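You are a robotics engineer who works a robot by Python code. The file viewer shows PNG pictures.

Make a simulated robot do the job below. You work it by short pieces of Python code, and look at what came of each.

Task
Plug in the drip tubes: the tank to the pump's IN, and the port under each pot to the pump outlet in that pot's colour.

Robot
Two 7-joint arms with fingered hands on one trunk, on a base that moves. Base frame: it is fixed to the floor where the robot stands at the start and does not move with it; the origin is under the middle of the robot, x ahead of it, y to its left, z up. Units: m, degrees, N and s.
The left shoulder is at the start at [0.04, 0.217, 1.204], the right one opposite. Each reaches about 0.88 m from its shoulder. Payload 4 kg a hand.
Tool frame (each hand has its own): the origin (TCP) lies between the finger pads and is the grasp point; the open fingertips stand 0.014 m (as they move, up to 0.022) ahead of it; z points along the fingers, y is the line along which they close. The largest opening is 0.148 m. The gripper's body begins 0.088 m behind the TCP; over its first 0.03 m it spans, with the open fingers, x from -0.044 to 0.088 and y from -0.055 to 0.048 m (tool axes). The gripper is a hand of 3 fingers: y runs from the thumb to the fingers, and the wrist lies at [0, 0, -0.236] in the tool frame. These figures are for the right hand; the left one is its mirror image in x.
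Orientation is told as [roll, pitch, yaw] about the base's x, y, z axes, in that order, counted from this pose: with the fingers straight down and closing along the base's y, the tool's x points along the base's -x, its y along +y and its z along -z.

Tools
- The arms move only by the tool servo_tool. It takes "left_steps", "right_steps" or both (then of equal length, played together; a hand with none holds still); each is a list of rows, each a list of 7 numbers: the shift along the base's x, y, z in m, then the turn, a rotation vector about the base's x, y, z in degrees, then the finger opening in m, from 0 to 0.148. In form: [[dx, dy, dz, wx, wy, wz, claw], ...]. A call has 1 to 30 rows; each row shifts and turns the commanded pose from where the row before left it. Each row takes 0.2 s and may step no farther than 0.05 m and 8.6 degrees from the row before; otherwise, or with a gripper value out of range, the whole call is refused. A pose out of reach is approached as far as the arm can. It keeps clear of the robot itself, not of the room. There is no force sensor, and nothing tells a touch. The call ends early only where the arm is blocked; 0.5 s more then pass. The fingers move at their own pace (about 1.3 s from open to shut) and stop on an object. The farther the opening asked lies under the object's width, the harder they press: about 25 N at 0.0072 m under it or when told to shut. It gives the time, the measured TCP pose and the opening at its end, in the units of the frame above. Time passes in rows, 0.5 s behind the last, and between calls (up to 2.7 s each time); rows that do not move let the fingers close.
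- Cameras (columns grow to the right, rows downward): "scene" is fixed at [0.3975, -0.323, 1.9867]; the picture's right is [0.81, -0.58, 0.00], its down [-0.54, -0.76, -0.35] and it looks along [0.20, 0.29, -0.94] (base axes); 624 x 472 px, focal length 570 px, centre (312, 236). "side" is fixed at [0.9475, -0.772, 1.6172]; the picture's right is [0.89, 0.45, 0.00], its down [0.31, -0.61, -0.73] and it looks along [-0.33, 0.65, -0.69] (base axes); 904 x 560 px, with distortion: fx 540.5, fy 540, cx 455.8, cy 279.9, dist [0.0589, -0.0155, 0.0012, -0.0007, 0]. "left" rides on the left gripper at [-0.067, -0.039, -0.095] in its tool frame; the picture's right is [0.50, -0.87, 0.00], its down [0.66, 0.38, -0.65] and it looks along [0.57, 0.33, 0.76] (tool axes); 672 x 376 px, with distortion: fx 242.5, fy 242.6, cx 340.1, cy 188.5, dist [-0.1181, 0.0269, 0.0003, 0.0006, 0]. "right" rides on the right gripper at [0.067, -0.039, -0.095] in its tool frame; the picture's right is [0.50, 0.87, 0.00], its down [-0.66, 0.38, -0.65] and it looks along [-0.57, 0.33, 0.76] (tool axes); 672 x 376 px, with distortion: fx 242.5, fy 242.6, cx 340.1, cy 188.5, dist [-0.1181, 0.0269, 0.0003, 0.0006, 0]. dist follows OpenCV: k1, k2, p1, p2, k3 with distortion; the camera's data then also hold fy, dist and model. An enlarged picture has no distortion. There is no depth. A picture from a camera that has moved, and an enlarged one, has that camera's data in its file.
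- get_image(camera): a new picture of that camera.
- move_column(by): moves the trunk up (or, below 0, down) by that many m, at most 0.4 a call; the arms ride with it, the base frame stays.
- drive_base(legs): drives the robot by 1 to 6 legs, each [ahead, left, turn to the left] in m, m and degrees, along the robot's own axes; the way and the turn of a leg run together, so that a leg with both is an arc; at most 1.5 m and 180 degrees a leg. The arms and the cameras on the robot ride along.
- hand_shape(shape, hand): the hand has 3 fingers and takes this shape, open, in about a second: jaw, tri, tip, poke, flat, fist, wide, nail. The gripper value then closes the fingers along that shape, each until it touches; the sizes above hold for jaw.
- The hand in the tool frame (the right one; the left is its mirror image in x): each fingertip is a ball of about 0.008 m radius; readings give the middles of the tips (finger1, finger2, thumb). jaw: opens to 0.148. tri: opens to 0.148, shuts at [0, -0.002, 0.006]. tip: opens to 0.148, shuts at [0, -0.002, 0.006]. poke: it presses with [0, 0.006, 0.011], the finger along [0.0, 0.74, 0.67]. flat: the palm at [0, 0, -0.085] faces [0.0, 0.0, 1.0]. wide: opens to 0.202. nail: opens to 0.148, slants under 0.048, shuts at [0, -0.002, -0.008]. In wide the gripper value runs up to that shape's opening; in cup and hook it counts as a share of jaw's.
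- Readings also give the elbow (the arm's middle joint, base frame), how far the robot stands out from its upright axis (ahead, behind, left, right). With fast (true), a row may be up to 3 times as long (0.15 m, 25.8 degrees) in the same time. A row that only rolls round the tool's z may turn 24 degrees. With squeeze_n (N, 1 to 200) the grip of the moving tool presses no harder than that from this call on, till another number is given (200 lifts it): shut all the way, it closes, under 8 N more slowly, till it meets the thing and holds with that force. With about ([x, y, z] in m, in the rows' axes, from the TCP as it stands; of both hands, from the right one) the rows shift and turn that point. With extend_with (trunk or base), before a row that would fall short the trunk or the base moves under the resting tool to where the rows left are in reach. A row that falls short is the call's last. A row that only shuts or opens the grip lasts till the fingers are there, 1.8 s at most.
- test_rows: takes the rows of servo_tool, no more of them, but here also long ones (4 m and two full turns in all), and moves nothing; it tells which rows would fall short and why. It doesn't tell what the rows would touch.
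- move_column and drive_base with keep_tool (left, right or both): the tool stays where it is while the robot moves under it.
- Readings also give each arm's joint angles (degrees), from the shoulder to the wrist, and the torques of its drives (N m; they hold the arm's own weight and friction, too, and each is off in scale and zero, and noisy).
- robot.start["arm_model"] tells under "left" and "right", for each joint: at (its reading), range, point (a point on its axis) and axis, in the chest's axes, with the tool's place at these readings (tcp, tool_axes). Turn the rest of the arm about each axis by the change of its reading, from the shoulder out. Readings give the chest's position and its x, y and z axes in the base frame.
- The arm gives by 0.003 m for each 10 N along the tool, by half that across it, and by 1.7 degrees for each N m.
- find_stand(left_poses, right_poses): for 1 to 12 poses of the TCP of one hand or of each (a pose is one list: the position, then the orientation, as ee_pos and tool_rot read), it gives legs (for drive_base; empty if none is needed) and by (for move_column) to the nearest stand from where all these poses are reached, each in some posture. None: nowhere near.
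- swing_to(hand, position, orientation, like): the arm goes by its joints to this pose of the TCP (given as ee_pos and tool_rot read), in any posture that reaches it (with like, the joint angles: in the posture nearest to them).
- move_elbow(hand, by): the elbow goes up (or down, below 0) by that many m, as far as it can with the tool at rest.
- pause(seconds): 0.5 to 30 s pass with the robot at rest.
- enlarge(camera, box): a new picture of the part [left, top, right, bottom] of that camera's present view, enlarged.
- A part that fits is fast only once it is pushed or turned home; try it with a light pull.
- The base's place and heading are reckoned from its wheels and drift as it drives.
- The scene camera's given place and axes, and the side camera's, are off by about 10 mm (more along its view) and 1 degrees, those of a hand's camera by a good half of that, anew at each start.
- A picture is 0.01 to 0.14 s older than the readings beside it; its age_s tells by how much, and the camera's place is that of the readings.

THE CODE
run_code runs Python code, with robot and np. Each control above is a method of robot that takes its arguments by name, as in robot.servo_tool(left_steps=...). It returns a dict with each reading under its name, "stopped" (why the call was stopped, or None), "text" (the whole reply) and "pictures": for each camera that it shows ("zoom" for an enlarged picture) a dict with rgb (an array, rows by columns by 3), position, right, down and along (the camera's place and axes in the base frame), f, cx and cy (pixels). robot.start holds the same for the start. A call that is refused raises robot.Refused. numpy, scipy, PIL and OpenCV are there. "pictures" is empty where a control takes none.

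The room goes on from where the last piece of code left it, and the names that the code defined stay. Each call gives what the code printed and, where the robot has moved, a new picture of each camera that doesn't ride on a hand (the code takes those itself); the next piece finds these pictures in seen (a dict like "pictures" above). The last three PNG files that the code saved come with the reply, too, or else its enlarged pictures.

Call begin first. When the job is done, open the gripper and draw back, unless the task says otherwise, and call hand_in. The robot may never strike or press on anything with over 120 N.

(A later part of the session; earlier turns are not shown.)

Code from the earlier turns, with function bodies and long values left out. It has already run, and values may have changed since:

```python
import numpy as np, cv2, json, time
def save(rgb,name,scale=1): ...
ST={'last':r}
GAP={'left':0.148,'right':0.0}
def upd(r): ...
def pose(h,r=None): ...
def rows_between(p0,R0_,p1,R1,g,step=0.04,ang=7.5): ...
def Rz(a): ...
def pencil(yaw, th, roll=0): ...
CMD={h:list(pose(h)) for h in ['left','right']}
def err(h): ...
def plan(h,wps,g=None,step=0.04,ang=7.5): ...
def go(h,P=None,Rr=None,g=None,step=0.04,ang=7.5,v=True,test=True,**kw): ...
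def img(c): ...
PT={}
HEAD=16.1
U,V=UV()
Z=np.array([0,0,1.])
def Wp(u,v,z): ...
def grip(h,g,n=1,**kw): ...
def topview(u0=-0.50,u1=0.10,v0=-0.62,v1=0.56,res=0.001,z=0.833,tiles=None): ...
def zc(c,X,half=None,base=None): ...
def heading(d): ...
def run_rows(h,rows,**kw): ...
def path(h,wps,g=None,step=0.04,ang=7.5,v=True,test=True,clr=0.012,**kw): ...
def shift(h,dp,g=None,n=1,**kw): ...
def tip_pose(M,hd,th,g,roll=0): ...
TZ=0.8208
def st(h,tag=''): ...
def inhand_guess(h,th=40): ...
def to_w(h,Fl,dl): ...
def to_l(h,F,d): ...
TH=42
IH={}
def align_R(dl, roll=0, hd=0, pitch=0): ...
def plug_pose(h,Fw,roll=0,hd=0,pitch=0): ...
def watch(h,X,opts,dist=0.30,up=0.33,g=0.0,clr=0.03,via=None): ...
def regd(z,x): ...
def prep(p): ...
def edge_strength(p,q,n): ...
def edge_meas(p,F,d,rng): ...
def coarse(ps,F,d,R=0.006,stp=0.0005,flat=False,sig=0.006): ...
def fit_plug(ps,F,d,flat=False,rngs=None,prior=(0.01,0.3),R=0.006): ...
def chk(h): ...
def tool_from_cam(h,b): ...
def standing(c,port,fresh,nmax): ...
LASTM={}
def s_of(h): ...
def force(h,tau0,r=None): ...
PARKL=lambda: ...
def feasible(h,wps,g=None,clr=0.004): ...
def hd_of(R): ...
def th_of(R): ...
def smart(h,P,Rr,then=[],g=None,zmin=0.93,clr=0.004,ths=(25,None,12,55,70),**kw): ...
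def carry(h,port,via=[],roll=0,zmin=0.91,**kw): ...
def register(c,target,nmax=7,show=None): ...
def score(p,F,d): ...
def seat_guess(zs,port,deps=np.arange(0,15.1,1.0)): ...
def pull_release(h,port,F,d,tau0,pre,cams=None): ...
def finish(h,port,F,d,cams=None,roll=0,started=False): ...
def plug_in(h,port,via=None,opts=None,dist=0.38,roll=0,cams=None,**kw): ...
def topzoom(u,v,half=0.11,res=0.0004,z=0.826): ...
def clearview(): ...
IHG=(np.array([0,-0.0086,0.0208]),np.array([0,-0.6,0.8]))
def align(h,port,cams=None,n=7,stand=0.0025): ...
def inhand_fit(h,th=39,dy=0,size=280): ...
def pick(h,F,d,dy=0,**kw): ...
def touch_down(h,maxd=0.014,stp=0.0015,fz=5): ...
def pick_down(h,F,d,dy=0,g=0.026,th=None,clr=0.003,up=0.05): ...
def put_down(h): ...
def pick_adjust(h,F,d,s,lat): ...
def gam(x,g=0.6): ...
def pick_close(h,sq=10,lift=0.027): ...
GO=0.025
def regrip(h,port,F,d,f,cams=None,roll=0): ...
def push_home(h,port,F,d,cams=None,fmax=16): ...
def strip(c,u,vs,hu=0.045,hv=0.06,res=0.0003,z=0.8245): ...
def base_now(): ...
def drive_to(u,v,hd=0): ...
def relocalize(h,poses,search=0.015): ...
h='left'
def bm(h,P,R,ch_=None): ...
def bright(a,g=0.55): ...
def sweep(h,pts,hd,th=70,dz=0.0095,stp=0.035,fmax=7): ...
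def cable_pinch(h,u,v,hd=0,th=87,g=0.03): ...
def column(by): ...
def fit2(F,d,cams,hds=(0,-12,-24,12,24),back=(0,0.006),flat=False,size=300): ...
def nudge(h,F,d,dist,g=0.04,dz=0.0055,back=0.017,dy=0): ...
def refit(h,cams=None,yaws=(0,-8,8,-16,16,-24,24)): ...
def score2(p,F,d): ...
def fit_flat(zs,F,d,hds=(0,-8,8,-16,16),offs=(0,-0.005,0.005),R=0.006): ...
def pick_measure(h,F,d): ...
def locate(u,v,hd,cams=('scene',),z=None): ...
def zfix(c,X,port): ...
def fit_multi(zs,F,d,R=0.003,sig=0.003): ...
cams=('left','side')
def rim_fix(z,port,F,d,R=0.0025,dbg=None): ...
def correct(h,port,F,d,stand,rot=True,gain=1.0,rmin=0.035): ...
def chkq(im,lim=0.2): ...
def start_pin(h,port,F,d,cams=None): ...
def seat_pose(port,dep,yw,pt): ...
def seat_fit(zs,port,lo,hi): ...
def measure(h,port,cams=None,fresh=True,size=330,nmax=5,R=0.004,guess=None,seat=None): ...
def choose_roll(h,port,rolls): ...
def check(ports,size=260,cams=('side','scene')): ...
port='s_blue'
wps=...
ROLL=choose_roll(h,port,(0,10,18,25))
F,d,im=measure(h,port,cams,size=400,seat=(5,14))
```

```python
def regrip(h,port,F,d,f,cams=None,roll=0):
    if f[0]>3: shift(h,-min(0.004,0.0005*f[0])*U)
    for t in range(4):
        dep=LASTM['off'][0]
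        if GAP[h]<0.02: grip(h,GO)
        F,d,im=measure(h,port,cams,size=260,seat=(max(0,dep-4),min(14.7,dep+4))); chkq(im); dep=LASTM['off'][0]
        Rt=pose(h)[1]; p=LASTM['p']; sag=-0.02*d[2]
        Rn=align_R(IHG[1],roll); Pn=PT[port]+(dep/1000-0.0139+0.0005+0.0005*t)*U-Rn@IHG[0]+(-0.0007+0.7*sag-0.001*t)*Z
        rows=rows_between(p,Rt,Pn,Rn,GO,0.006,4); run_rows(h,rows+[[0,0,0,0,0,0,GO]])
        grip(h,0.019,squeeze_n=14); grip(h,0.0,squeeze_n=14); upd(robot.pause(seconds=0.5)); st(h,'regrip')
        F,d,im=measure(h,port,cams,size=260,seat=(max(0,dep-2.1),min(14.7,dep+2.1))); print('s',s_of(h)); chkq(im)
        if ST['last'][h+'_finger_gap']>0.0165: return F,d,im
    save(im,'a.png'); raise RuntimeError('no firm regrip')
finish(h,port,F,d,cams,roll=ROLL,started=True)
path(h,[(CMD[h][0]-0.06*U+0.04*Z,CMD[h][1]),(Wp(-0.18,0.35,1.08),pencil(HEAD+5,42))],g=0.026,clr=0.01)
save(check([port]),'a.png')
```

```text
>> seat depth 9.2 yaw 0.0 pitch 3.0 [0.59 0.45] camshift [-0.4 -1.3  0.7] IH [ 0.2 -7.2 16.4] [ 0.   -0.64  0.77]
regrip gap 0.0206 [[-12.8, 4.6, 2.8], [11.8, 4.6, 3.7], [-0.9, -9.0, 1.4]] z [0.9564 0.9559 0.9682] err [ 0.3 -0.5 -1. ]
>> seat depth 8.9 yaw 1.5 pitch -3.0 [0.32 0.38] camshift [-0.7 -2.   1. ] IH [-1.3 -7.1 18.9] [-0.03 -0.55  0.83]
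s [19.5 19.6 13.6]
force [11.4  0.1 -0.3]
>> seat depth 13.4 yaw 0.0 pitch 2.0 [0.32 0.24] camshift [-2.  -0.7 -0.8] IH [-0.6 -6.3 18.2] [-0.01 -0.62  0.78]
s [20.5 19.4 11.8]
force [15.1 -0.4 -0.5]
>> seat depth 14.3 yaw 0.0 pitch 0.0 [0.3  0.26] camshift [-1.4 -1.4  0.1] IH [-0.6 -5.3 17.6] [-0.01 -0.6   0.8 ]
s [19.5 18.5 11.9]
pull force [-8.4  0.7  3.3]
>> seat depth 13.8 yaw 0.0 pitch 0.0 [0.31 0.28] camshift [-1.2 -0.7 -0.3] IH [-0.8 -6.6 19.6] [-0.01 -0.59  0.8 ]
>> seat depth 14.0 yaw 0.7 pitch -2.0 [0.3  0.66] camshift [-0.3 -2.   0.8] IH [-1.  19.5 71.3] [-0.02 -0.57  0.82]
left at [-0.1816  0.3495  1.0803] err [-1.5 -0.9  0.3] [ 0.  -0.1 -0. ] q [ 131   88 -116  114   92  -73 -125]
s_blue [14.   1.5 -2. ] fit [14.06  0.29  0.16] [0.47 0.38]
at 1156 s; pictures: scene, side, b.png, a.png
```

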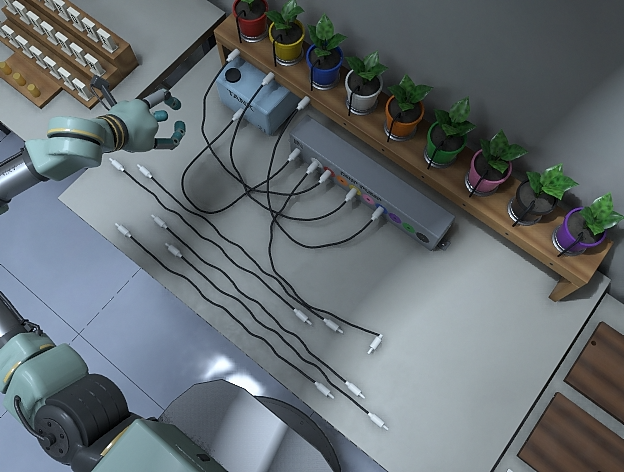

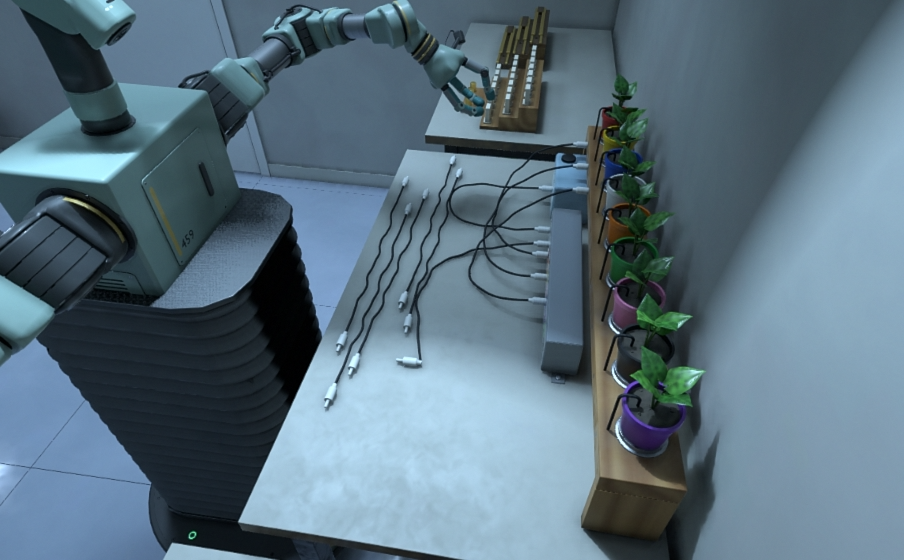

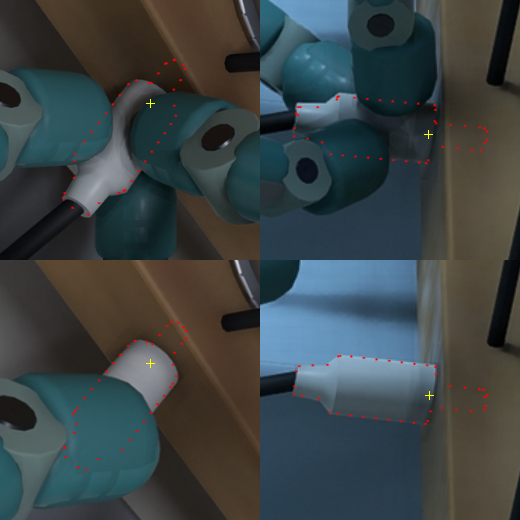

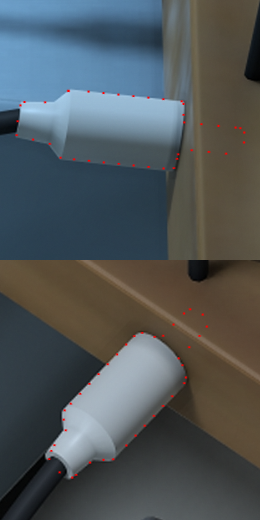

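```python
F,d,im=locate(-0.247,-0.197,178)
def vpose(F,d,hd,g,back=0.012):
    Rr=pencil(hd,90); C=np.r_[(F-back*d)[:2],TZ+0.008]
    return C-Rr@np.array([0,-0.004,0.006]),Rr
P,Rr=vpose(F,d,heading(d)-90,0.03)
print(bm(h,P,Rr),bm(h,P,Rz(100)@Rr))
wps=[(Wp(-0.2,0.0,1.05),pencil(HEAD+20,70)),(P+0.08*Z,Rr)]
print(feasible(h,wps+[(P+0.006*Z,Rr),(P+0.01*Z,Rz(50)@Rr),(P+0.01*Z+0.04*U-0.03*V,Rz(100)@Rr)],0.03,0.002))
```

```text
plug [-0.2497 -0.1988  0.828 ] hd -179.1 [0.8] sc 0.91
(28, [77, 5, -88, 91, 113, -110, 32]) None
(True, 'every row is in reach')
at 1156 s; pictures: scene, side, 3279_zoom.png
```

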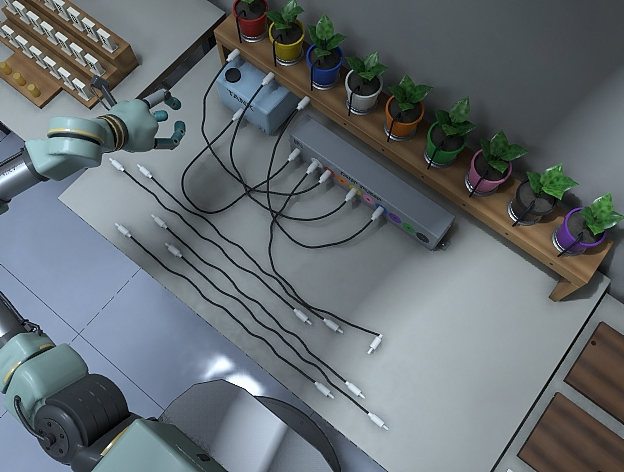

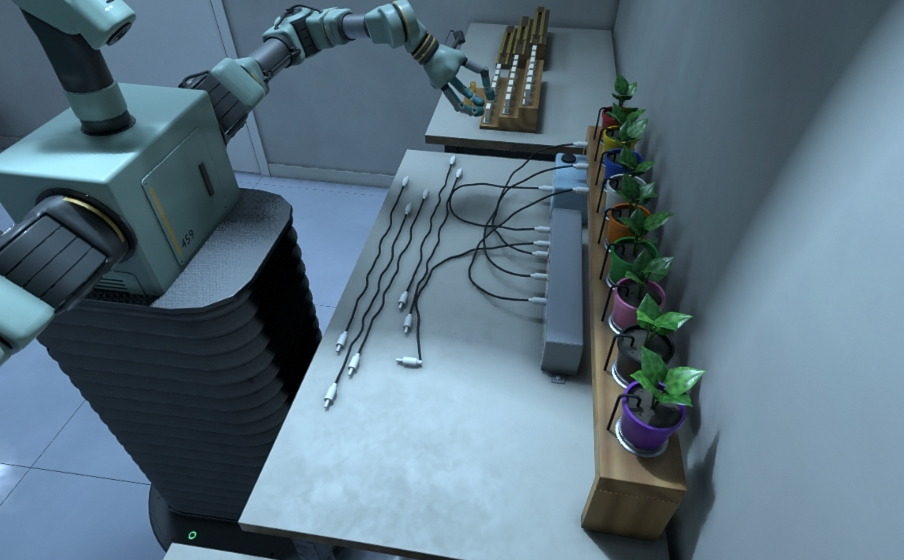

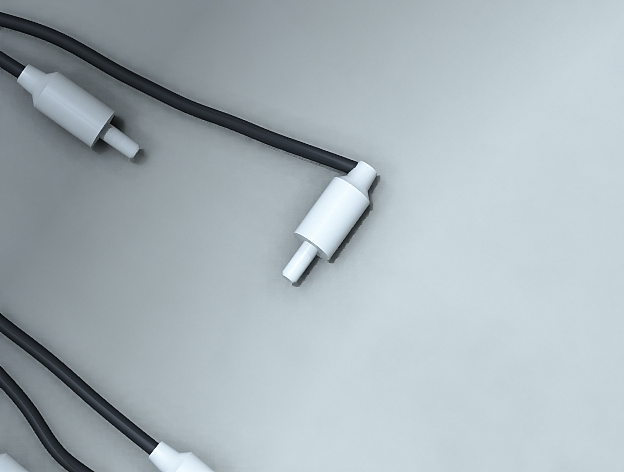

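```python
path(h,wps,g=0.03,clr=0.005)
e=err(h)[0]/1000; e[2]=0
go(h,P+0.006*Z-0.7*e,Rr,clr=0.002,step=0.015,v=False); print(touch_down(h,fz=4)); st(h)
grip(h,0.018,squeeze_n=8); grip(h,0.008,squeeze_n=8); st(h); shift(h,0.006*Z,n=2); st(h)
z=zc('side',F,40); save(z['rgb'],'a.png')
```

```text
left at [-0.2395 -0.2025  0.9137] err [-1.8 -0.5 -1.1] [0.4 0.2 0. ] q [ 115   -2 -124   95  134  -66   10]
[(0.8334, 4.6), (0.8321, 0.4), (0.8319, 2.2), (0.8295, 0.3), (0.8293, -0.4), (0.8295, -6.2)]
 gap 0.0308 [[-19.8, 11.0, 5.5], [20.0, 12.4, 6.1], [0.6, -23.2, 6.7]] z [0.8298 0.8292 0.8289] err [-1.5 -0.4  3.6]
 gap 0.0195 [[-12.0, 8.0, 3.5], [12.1, 7.7, 4.2], [0.8, -17.2, 4.5]] z [0.831  0.8303 0.8303] err [-2.1  0.   2.8]
 gap 0.0193 [[-12.5, 8.6, 5.5], [12.6, 6.8, 4.4], [-0.8, -17.1, 5.9]] z [0.8327 0.8338 0.8326] err [-0.6  0.4  0.5]
at 1168 s; pictures: scene, side, a.png
```

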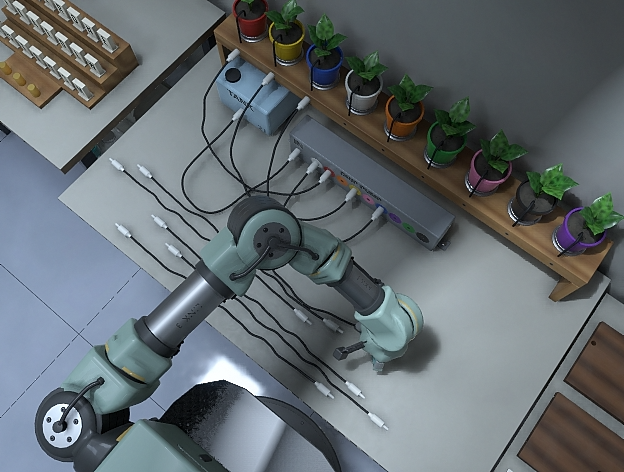

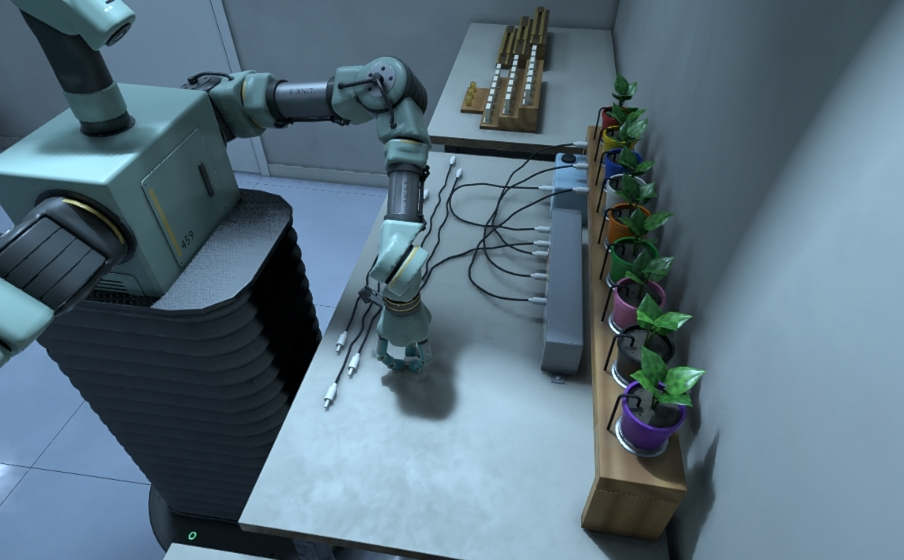

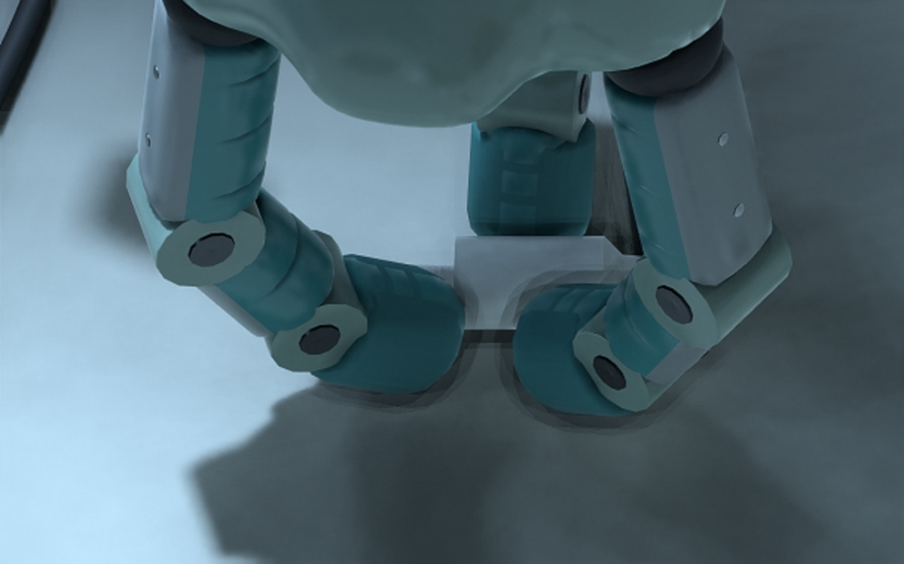

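```python
p,R=CMD[h]; p=p.copy(); R=R.copy()
path(h,[(p+0.002*Z+0.02*U-0.025*V,Rz(50)@R),(p+0.002*Z+0.045*U-0.045*V,Rz(100)@R)],clr=0.001,step=0.01,ang=7); st(h)
shift(h,-0.005*Z,n=2); grip(h,0.03); shift(h,0.08*Z,n=3)
p,R=CMD[h]; p=p.copy(); R=R.copy()
path(h,[(p+0.03*Z,Rz(-90)@R),(Wp(-0.2,-0.05,1.0),pencil(HEAD+10,75)),(Wp(-0.2,0.05,1.0),pencil(HEAD-20,50))],clr=0.01,g=0.026)
im=topview(-0.33,0.03,-0.53,0.2,res=0.0007,z=0.825); save(im,'a.png')
```

```text
left at [-0.1901 -0.2493  0.8417] err [ 1.6 -1.3  1.9] [-0.3  0.1 -0.1] q [ 100   -8 -121   74  130  -73  105]
 gap 0.0202 [[-12.5, 8.6, 5.5], [12.2, 7.7, 4.5], [0.1, -17.6, 4.9]] z [0.8362 0.8371 0.8369] err [ 1.6 -1.3  1.9]
left at [-0.201   0.0486  0.9999] err [-0.6 -1.7 -0.1] [ 0.1 -0.1 -0. ] q [  64   54  -51  136   94 -108  -95]
at 1182 s; pictures: scene, side, a.png
```

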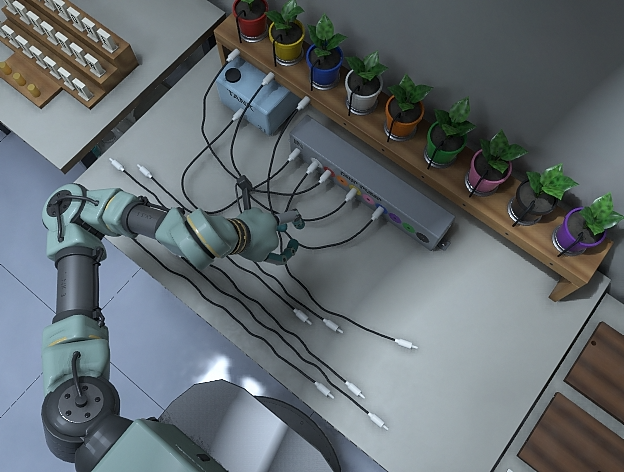

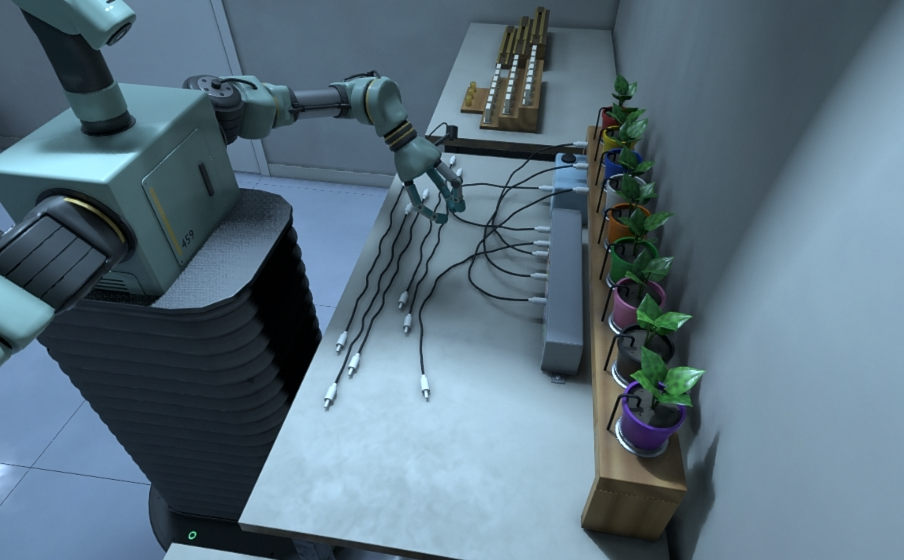

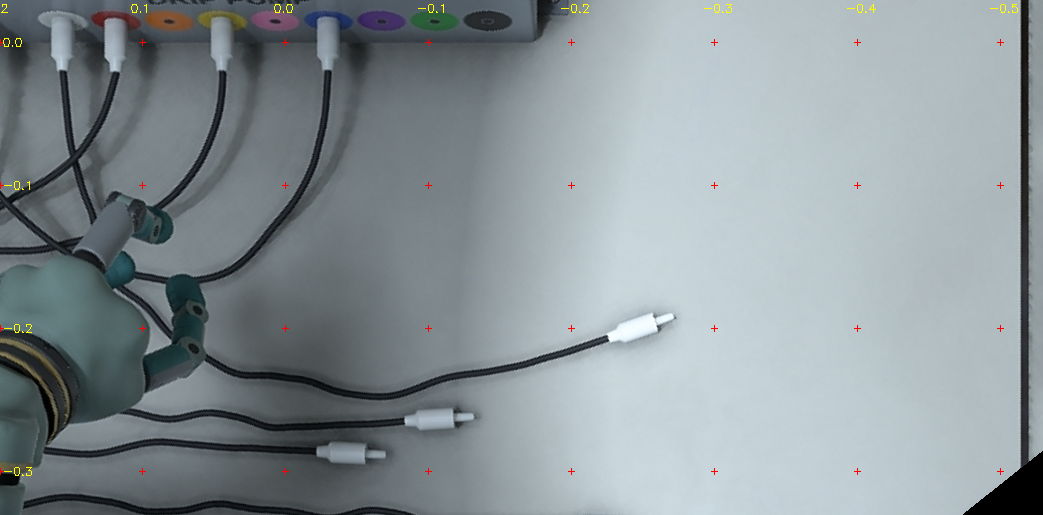

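```python
def elbow(h,z=1.17):
    e=ST['last'][h+'_elbow'][2]
    if abs(z-e)>0.02: r=upd(robot.move_elbow(hand=h,by=float(z-e))); print('elbow',r[h+'_elbow'],r[h+'_joint angles'])
F,d,im=locate(-0.196,-0.258,-72)
go(h,Wp(-0.2,-0.12,0.96),pencil(HEAD-45,42),clr=0.01); elbow(h,1.18)
ok=pick(h,F,d,dy=0); print(ok)
```

```text
plug [-0.196  -0.2581  0.828 ] hd -71.0 [0.73] sc 0.87
left at [-0.2032 -0.1214  0.9597] err [-2.7 -2.2 -0.3] [ 0.2 -0.1 -0.1] q [  54   33  -52  132   76  -97 -117]
elbow [0.3558, 0.1954, 1.1722] [94.0, 40.5, -103.9, 132.1, 56.8, -59.8, -98.2]
left at [-0.2034 -0.2422  0.8473] err [-0.5 -0.9  0.7] [ 0.1 -0.2  0.1] q [  91   20 -121  108   41  -22 -118]
touch [(0.8327, -1.2), (0.8298, 0.1), (0.8277, 0.2), (0.8273, -3.0), (0.8293, -4.9), (0.8295, -7.5)]
s 18.7 lat 1.5 dyaw -0.5 q [0.48] sc 0.51 tipz [0.8293 0.8297]
0.02 gap 0.0212 [[-13.1, 4.6, 2.5], [13.1, 4.3, 2.8], [0.2, -10.6, 2.0]] z [0.83   0.8299 0.8416] err [-0.   0.1  1. ]
0.013 gap 0.0197 [[-13.2, 3.6, 5.0], [13.8, 4.3, 3.5], [0.2, -10.6, 2.0]] z [0.8285 0.8289 0.8411] err [0.1 0.3 1.5]
up gap 0.0197 [[-12.6, 5.3, 4.0], [13.2, 4.8, 4.1], [0.5, -9.2, 1.8]] z [0.8553 0.8555 0.8675] err [-1.6  0.4  1.9]
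inhand [-1.4 -7.3 14.4] yaw 1.4 th 41.3 [0.48] s [16.4 15.4  8.2]
True
at 1198 s; pictures: scene, side, c.png
```

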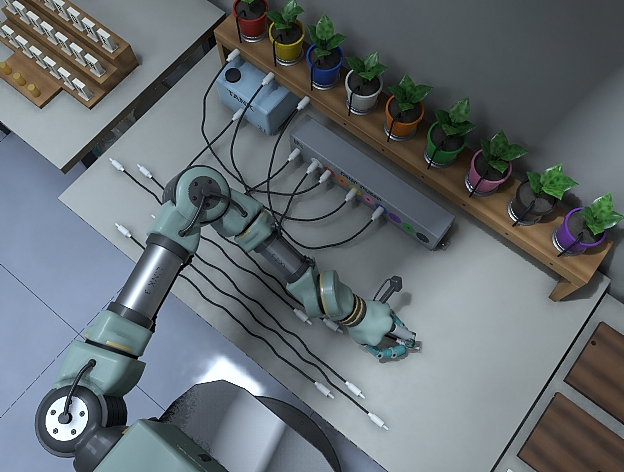

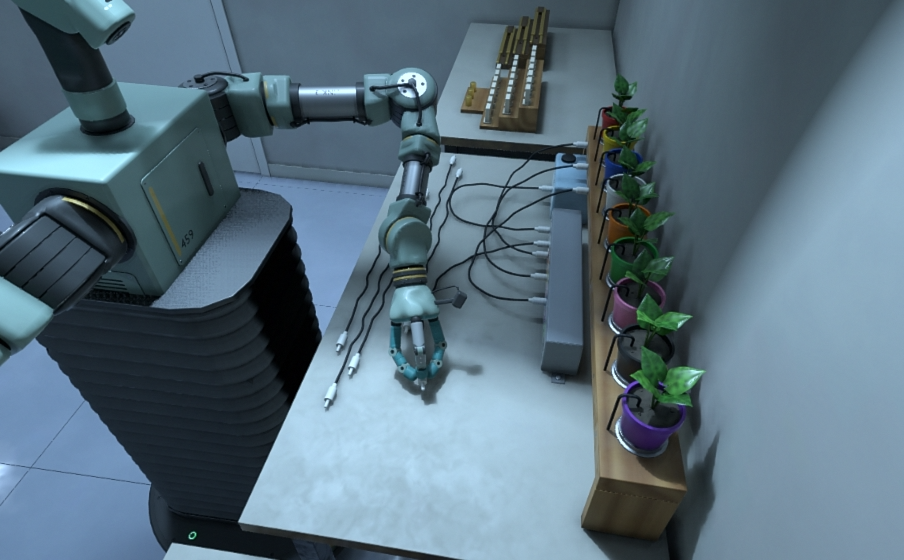

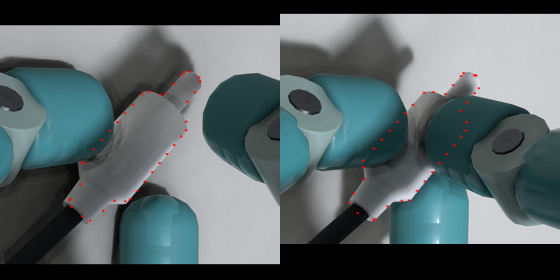

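```python
port='s_white'
wps=[(Wp(-0.18,-0.17,0.95),pencil(HEAD-58,40)),(Wp(-0.12,-0.05,1.02),pencil(HEAD-35,40)),(Wp(-0.05,0.07,1.02),pencil(HEAD-8,40))]
path(h,wps,step=0.022,ang=5); st(h); inhand_fit(h,39,0)
ROLL=choose_roll(h,port,(0,10,18,25))
carry(h,port,via=[],roll=ROLL,ths=(None,))
F,d,im=align(h,port,cams); save(im,'a.png')
```

```text
left at [-0.0507  0.0688  1.0196] err [-0.3 -1.3 -0.4] [0.3 0.1 0.2] q [ 116   45 -124  112   63  -56  -85]
 gap 0.0192 [[-12.6, 5.3, 4.0], [13.2, 4.8, 4.1], [0.0, -10.8, 1.6]] z [1.013  1.0132 1.0268] err [-0.3 -1.3 -0.4]
inhand [ 1.  -6.4 19. ] yaw -0.4 th 41.8 [0.53] s [18.9 18.6 10. ]
0 every row is in reach
left at [0.0297 0.1265 0.9651] err [-0.3 -0.2  0.8] [ 0.1 -0.2  0.3] q [ 107   40 -124   89   64  -46  -93]
 gap 0.019 [[-13.2, 4.1, 4.0], [13.0, 3.7, 3.7], [-0.5, -10.3, 2.0]] z [0.9594 0.9599 0.9715] err [-0.3 -0.2  0.8]
>> tip [-9.1  2.9  3.1] yaw 2.4 pitch 2.6 [0.42 0.33] IH [-1.7 -7.4 16.6] [-0.05 -0.7   0.72]  rim [0. 0.] 0.41 1.00
>> tip [-2.6 -0.8 -0.3] yaw 0.6 pitch 0.8 [0.41 0.33] IH [-1.7 -7.4 16.6] [-0.05 -0.7   0.71]  rim [ 0. -0.] 0.34 0.81
>> tip [-2.9 -0.9  0.2] yaw 0.1 pitch 1.6 [0.41 0.35] IH [-1.5 -7.5 16.5] [-0.04 -0.71  0.7 ]  rim [ 0. -0.] 0.34 0.81
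>> tip [-2.6  0.4 -0.1] yaw 0.8 pitch 1.6 [0.42 0.31] IH [-1.9 -7.6 16.1] [-0.06 -0.71  0.7 ]  rim [0. 0.] 0.33 0.78
at 1209 s; pictures: scene, side, a.png
```

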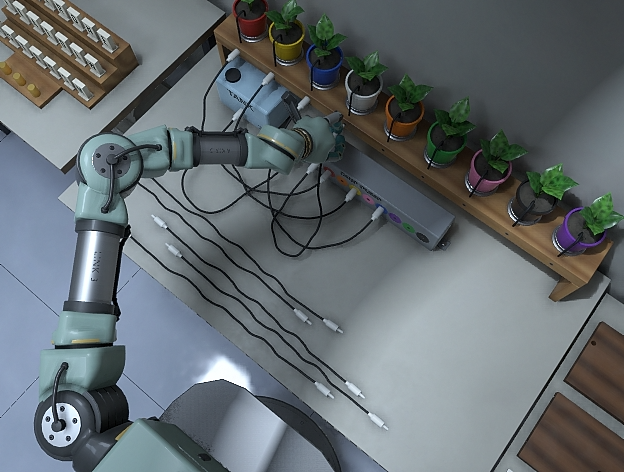

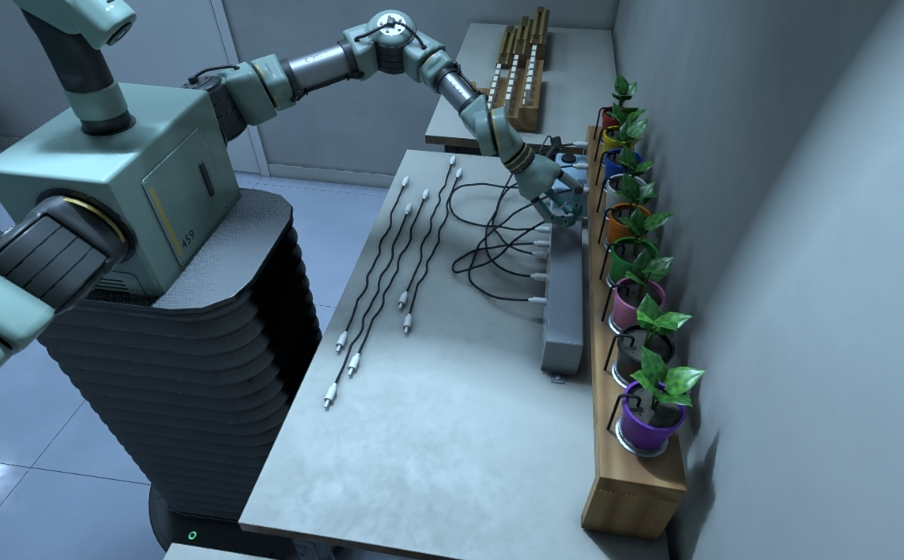

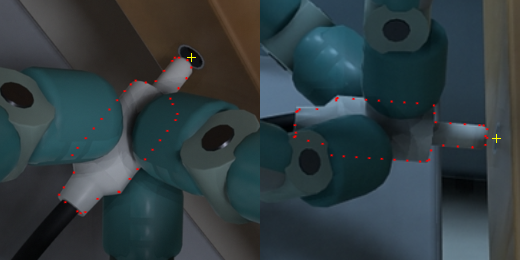

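```python
finish(h,port,F,d,cams,roll=ROLL)
path(h,[(CMD[h][0]-0.06*U+0.04*Z,CMD[h][1]),(Wp(-0.18,0.38,1.08),pencil(HEAD+5,42))],g=0.026,clr=0.01)
save(check([port]),'a.png')
im=topview(-0.42,0.1,-0.35,0.56,res=0.0008,z=0.825); save(im,'c.png')
```

```text
left reg [-1.2 -0.  -0.7] [ 0.03  0.08 -0.08] {'s_orange': 0.0}
>> tip [ 3.3  1.1 -0.5] yaw -1.0 pitch 2.7 [0.29 0.27] IH [-0.1 -6.2 18.2] [-0.02 -0.73  0.69]  rim [-0.7 -1. ] 0.09 0.22 X
force [ 2.6 -0.5 -0.7]
force [ 3.9 -0.4  0.4]
>> seat depth 11.6 yaw -0.7 pitch 6.0 [0.31 0.33] camshift [1.6 1.1 0. ] IH [ 0.6 -6.4 18.2] [-0.03 -0.77  0.64]
>> seat depth 11.6 yaw 0.0 pitch 6.7 [0.27 0.33] camshift [ 0.4 -0.8  0.7] IH [ 1.1 -5.6 18.7] [-0.04 -0.77  0.64]
regrip gap 0.0209 [[-12.9, 4.9, 4.3], [13.5, 4.8, 3.6], [-0.2, -12.9, 3.5]] z [0.9541 0.9546 0.9689] err [-0.8  0.   2.9]
>> seat depth 11.0 yaw 1.5 pitch 2.3 [0.33 0.33] camshift [ 1.3 -0.1  1. ] IH [-0.1 -9.5 20.3] [-0.03 -0.63  0.78]
s [21.2 22.3 11. ]
force [15.4 -0.3 -4.5]
>> seat depth 10.6 yaw -0.7 pitch 3.0 [0.33 0.36] camshift [-1.  -0.8 -0.1] IH [-0.7 -8.4 16.8] [ 0.01 -0.64  0.77]
s [19.6 19.4  9.2]
force [10.  -0.3 -2. ]
>> seat depth 14.1 yaw 0.0 pitch 3.5 [0.32 0.32] camshift [-0.4 -0.9  0.3] IH [-1.1 -8.4 16.5] [ 0.   -0.64  0.77]
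s [19.3 20.8  8.9]
pull force [-4.6 -0.8 -0.9]
>> seat depth 14.3 yaw 1.5 pitch 2.0 [0.31 0.33] camshift [-1.7 -1.7  0. ] IH [-1.2 -9.4 19. ] [-0.02 -0.62  0.78]
>> seat depth 13.8 yaw 0.0 pitch 2.0 [0.4  0.65] camshift [-0.9 -0.9 -0.1] IH [-1.6 13.2 73.1] [ 0.   -0.62  0.78]
left at [-0.1813  0.3771  1.0809] err [-0.4 -3.1  0.9] [0.1 0.1 0.3] q [ 134   89 -118  109   95  -73 -132]
s_white [14.   0.8  2. ] fit [13.99  0.32  0.39] [0.59 0.42]
at 1225 s; pictures: scene, side, b.png, a.png, c.png
```

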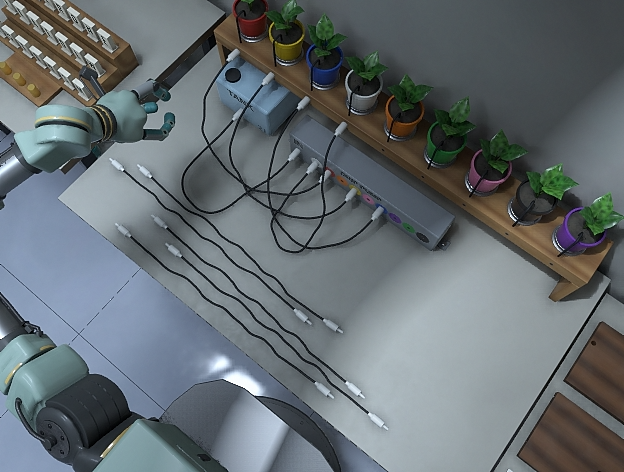

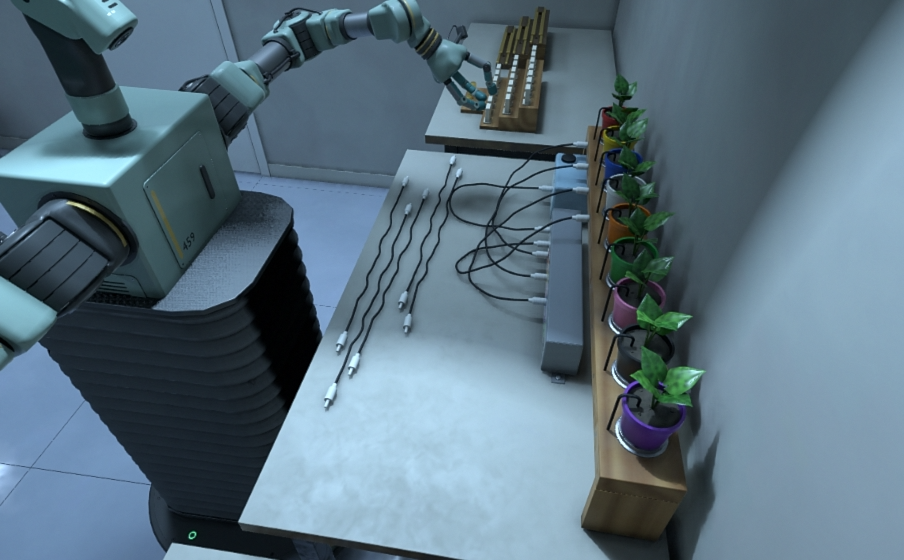

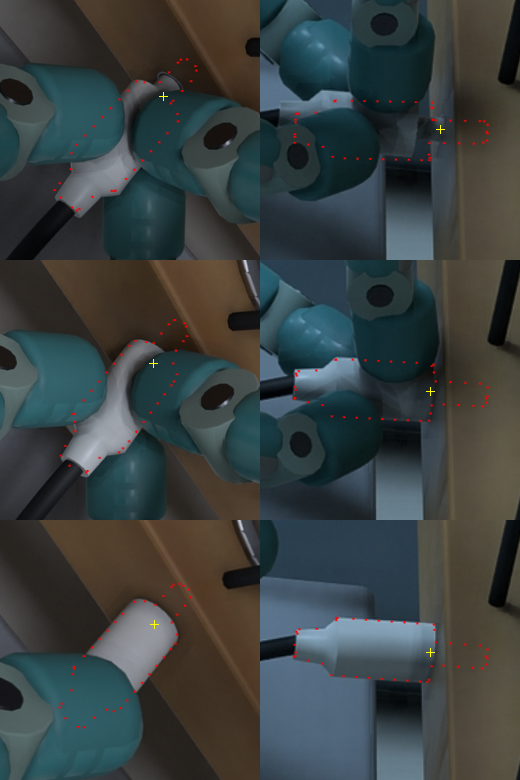

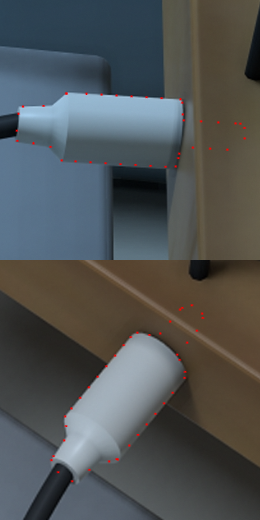

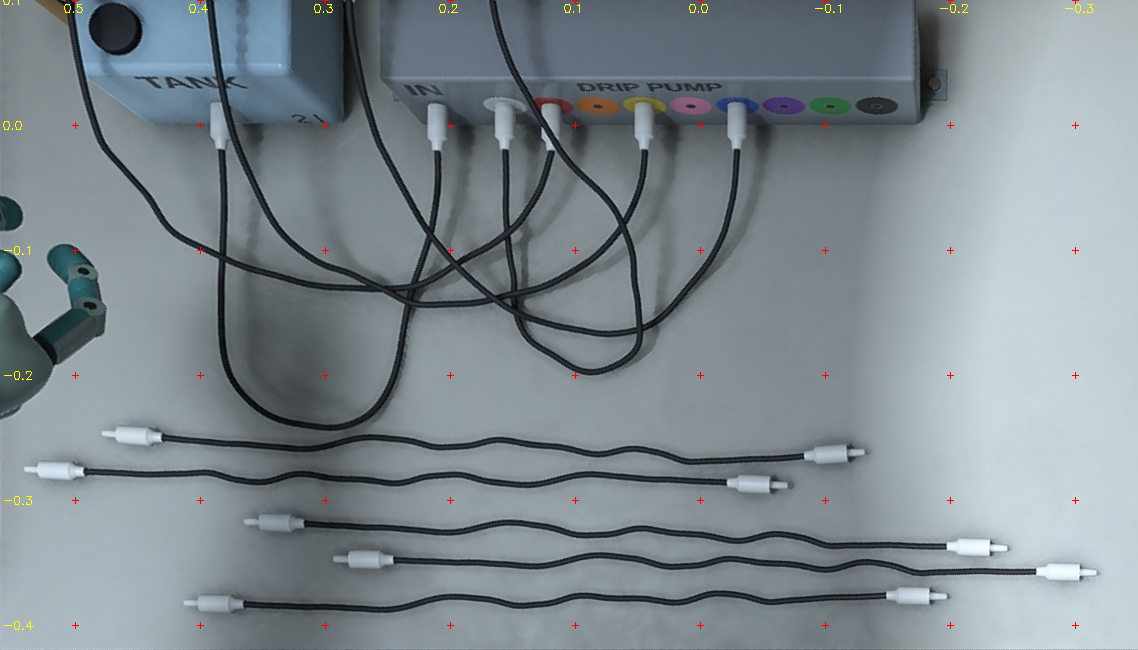

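```python
IH['left']=(np.array([-0.001,-0.0075,0.0165]),np.array([0,-0.65,0.76])); IH['right']=IH['left']
print(base_now(),ST['last']['chest position'])
for port in ('s_purple','s_black','s_pink'):
    print(port,[(roll,bm('left',*plug_pose('left',PT[port],roll))) for roll in (0,-25,-45,-60)])
for nm,(u,v) in dict(R6=(-0.263,-0.118),R7=(-0.288,-0.058),R8=(-0.339,-0.232),R9=(-0.359,-0.303),R10=(-0.377,-0.185),far=(-0.26,-0.42)).items():
    P,Rr=tip_pose(Wp(u,v+0.02,TZ+0.008),HEAD-90,TH,0.026); print(nm,bm('left',P,Rr),bm('right',P,Rr))
for v in (0.0,0.1,0.2):
    P,Rr=tip_pose(Wp(-0.24,v,TZ+0.008),HEAD+90,TH,0.026); print(v,bm('right',P,Rr))
```

```text
(array([-0.6859, -0.154 ]), np.float64(0.5768564576295105)) [0.1621, -0.3122, 1.1515]
s_purple [(0, None), (-25, None), (-45, (8, [78, -15, -83, 41, 45, -39, -70])), (-60, (13, [75, -10, -85, 46, 29, -27, -50]))]
s_black [(0, (6, [84, -17, -86, 39, 59, -76, -92])), (-25, (20, [80, -3, -83, 58, 54, -62, -77])), (-45, (27, [77, 4, -85, 65, 44, -45, -64])), (-60, (30, [75, 7, -87, 66, 29, -31, -46]))]
s_pink [(0, (25, [83, 2, -86, 65, 60, -82, -86])), (-25, (35, [81, 12, -85, 73, 56, -62, -77])), (-45, (41, [79, 18, -88, 76, 46, -41, -65])), (-60, (44, [77, 21, -90, 76, 29, -26, -46]))]
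R6 (30, [87, 43, -117, 112, -73, 25, -54]) None
R7 (28, [79, 56, -108, 116, -78, 35, -62]) None
R8 (20, [89, 25, -124, 124, 40, -22, -132]) (10, [94, -13, -125, 97, 147, -124, 58])
R9 (23, [82, 16, -114, 121, 46, -34, -129]) (18, [96, -4, -129, 112, 140, -118, 61])
R10 (11, [85, 35, -123, 133, 39, -27, -135]) (3, [92, -20, -123, 94, 152, -126, 64])
far (13, [97, -10, -132, 87, -3, 1, -75]) (18, [95, 16, -129, 106, 128, -125, 44])
0.0 (16, [96, 6, -131, 97, -23, 3, -68])
0.1 (14, [95, -9, -131, 83, -12, 5, -70])
0.2 (0, [90, -23, -128, 61, -31, 16, -54])
at 1225 s; pictures: none, as the robot has not moved
```

```python
F,d,im=locate(-0.263,-0.118,-90)
smart(h,Wp(-0.24,-0.08,0.98),pencil(HEAD-60,42),g=0.026,clr=0.01,ths=(None,25,55)); elbow(h,1.2)
ok=pick(h,F,d,dy=0); print(ok)
```

```text
plug [-0.2626 -0.1181  0.828 ] hd -86.1 [0.74] sc 0.96
left at [-0.2409 -0.0792  0.9818] err [-1.1  0.5  1.8] [ 0.1 -0.1  0.2] q [ 108   51 -117  134   68  -36 -130]
elbow [0.2895, 0.2358, 1.2065] [104.7, 52.2, -111.8, 134.2, 71.5, -38.8, -132.4]
left at [-0.2641 -0.0977  0.8492] err [-0.3  2.2  2.6] [-0.1 -0.4  0.2] q [ 105   35 -144  117   22    7 -130]
touch [(0.8334, -1.6), (0.8316, -1.3), (0.8292, -1.1), (0.8282, 0.7), (0.8289, -2.4), (0.8288, -5.1)]
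s 17.5 lat 2.1 dyaw -1.6 q [0.42] sc 0.48 tipz [0.8288 0.8287]
0.02 gap 0.0193 [[-13.5, 4.3, 4.0], [13.1, 5.5, 3.6], [0.6, -10.9, 3.2]] z [0.8292 0.8285 0.841 ] err [-0.8 -0.   1. ]
0.013 gap 0.0173 [[-12.5, 3.8, 4.6], [12.5, 4.7, 3.9], [0.4, -10.5, 3.5]] z [0.8286 0.8284 0.84  ] err [-0.8  0.2  1.5]
up gap 0.0165 [[-13.1, 4.7, 4.1], [11.0, 4.2, 4.3], [0.4, -10.5, 3.5]] z [0.8552 0.8554 0.8669] err [-2.2 -0.1  1.4]
inhand [-1.2 -7.6 15.3] yaw 1.7 th 40.3 [0.44] s [16.8 15.6  7.1]
True
at 1241 s; pictures: scene, side, c.png
```

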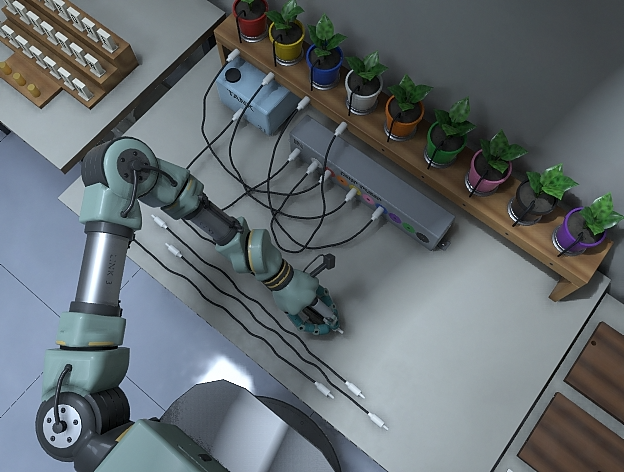

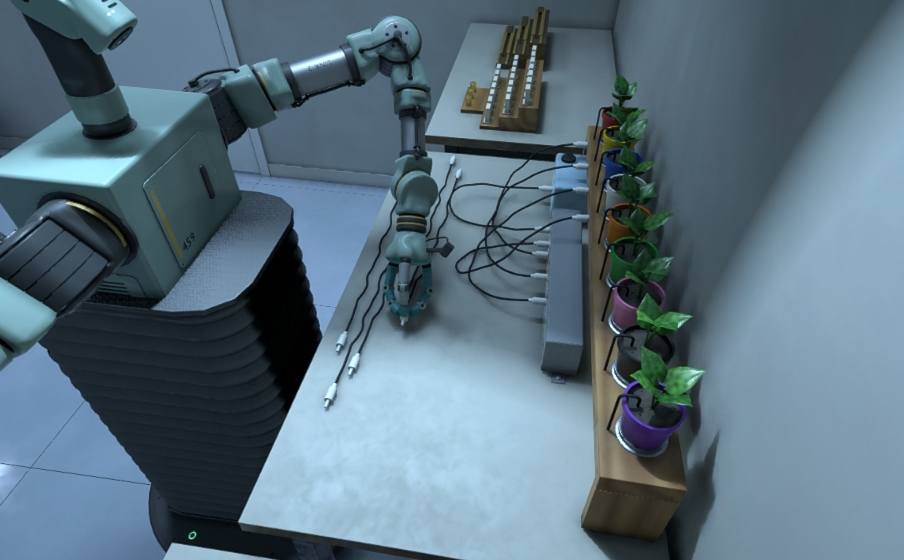

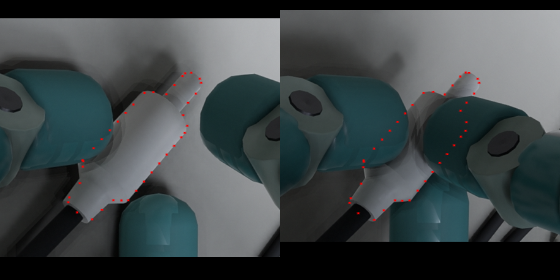

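```python
path(h,[(Wp(-0.255,-0.25,0.875),pencil(HEAD-84,42)),(Wp(-0.25,-0.455,0.875),pencil(HEAD-78,42))],step=0.015,ang=4); st(h)
port='s_purple'; ROLL=-55
P,Rr=plug_pose(h,PT[port]-0.05*U+0.02*Z,ROLL); P2,_=plug_pose(h,PT[port]-0.014*U,ROLL)
via=[(Wp(-0.17,-0.43,0.93),pencil(HEAD-62,35,-10))]
print(feasible(h,via+[(P,Rr),(P2,Rr)]))
P3,_=plug_pose(h,PT[port]+0.008*U,ROLL)
print(robot.test_rows(left_steps=plan(h,via+[(P,Rr),(P3,Rr)],None,1,90))['text'].split('\n')[0])
```

```text
left at [-0.2514 -0.4557  0.8761] err [-1.2 -1.   1.1] [-0.3 -0.1 -0.1] q [  99  -14 -124   88   47  -17 -106]
 gap 0.0161 [[-13.1, 4.7, 4.1], [12.1, 5.3, 3.5], [0.4, -10.5, 3.5]] z [0.8699 0.8698 0.8816] err [-1.2 -1.   1.1]
(True, 'every row is in reach')
every row is in reach
at 1247 s; pictures: scene, side
```

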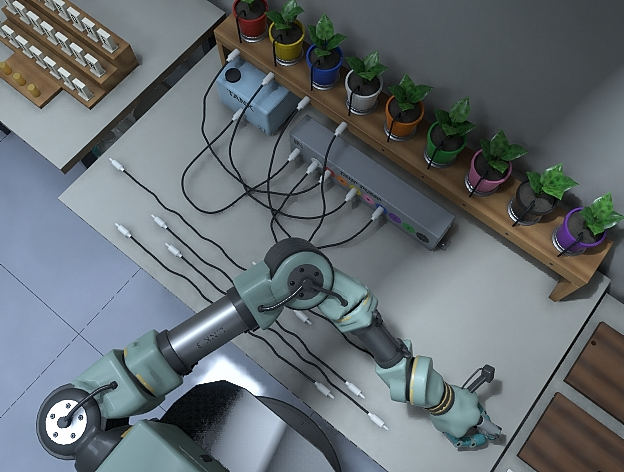

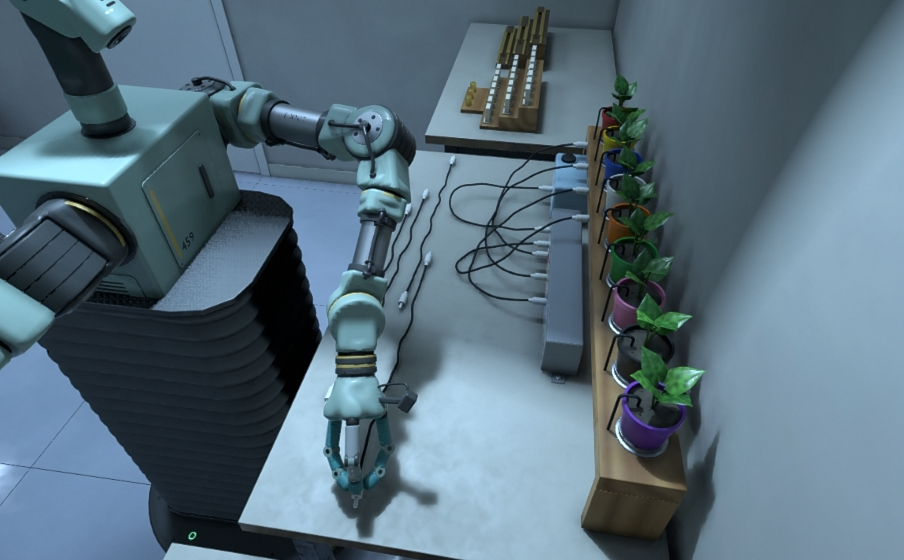

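```python
path(h,via+[(P,Rr)],step=0.02,ang=5,clr=0.01); st(h); inhand_fit(h,39,0)
carry(h,port,via=[],roll=ROLL,ths=(None,))
F,d,im=measure(h,port,cams,R=0.004,size=330); save(im,'a.png'); save(img('left')['rgb'],'b.png')
```

```text
left at [ 0.0003 -0.3743  0.9826] err [-2.4 -1.4  1.9] [-0.1  0.1  0.5] q [ 73  -5 -76  70  34 -55 -48]
 gap 0.0162 [[-13.1, 4.7, 4.1], [12.1, 5.3, 3.5], [-0.6, -9.6, 3.7]] z [0.9683 0.9889 0.9847] err [-2.4 -1.4  1.9]
inhand [ 1.4 -5.9 19.8] yaw -1.1 th 36.1 [0.29] s [18.6 19.9 10.8]
left at [ 0.0293 -0.3691  0.9601] err [-1.  -1.2  1.5] [-0.   0.   0.4] q [ 70  -7 -77  61  22 -47 -47]
 gap 0.0162 [[-13.1, 4.7, 4.1], [12.1, 5.3, 3.5], [-0.6, -9.6, 3.7]] z [0.9458 0.9664 0.9629] err [-1.  -1.2  1.5]
left reg [-2.2 -1.8  2.8] [-0.1  -0.14 -0.17] {'s_purple': 0.01}
>> tip [-10.2  -1.9   1.7] yaw 0.5 pitch 0.4 [0.18 0.39] IH [ 0.8 -5.6 18.9] [-0.02 -0.6   0.8 ]  rim [0. 0.] 0.45 1.00
at 1255 s; pictures: scene, side, a.png, b.png
```

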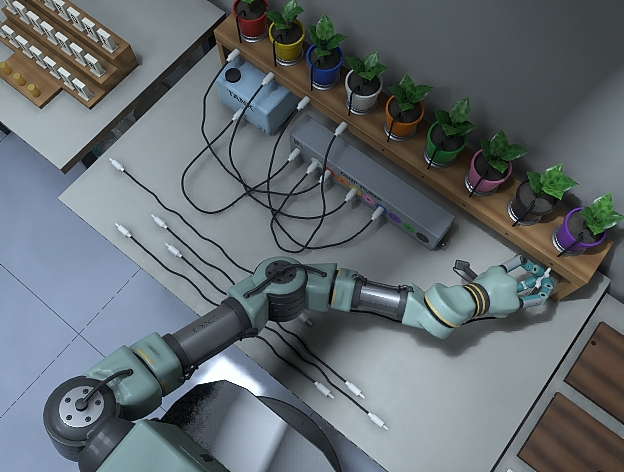

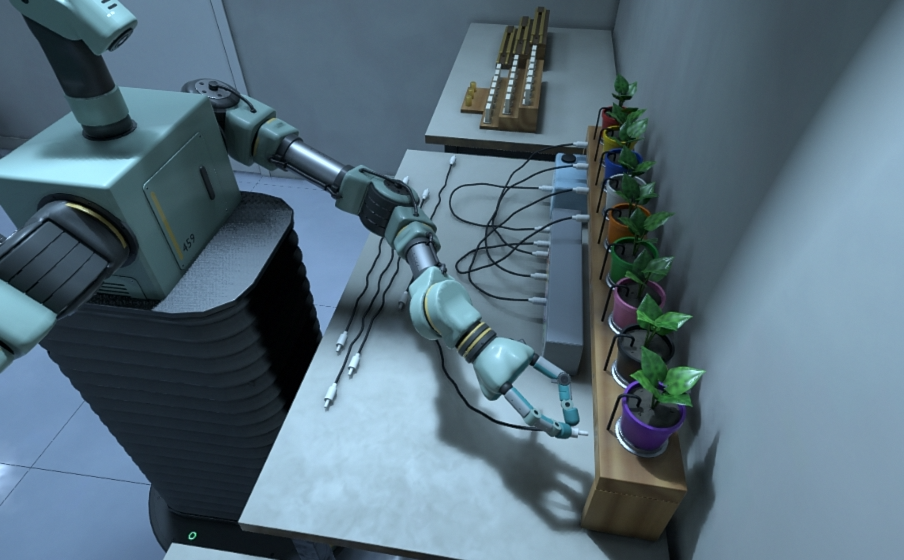

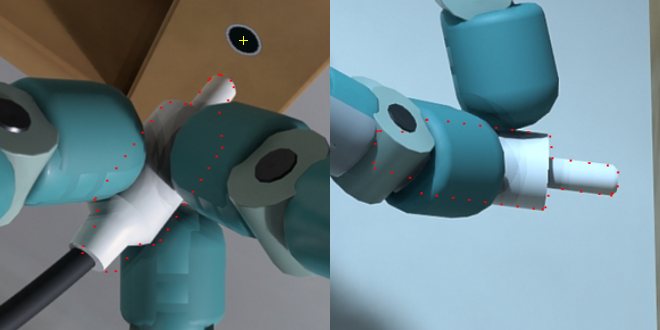

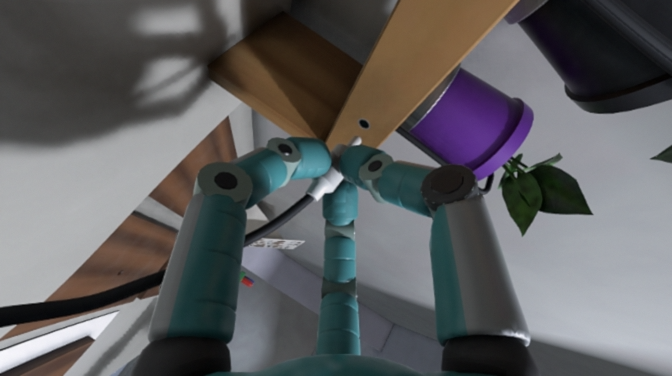

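```python
IH[h]=(np.array([-0.0012,-0.0076,0.0158]),np.array([0.02,-0.645,0.764]))
cams3=('left','side','scene')
F,d,im=measure(h,port,cams3,R=0.004,size=330); save(im,'a.png')
```

```text
left reg [-2.2 -1.8  2.8] [-0.1  -0.14 -0.17] {'s_purple': 0.01}
>> tip [-10.2  -1.8   1.8] yaw -0.1 pitch 2.7 [0.36 0.4  0.26] IH [ 0.4 -5.5 19. ] [ 0.02 -0.61  0.79]  rim [0. 0.] 0.45 1.00
at 1255 s; pictures: a.png
```

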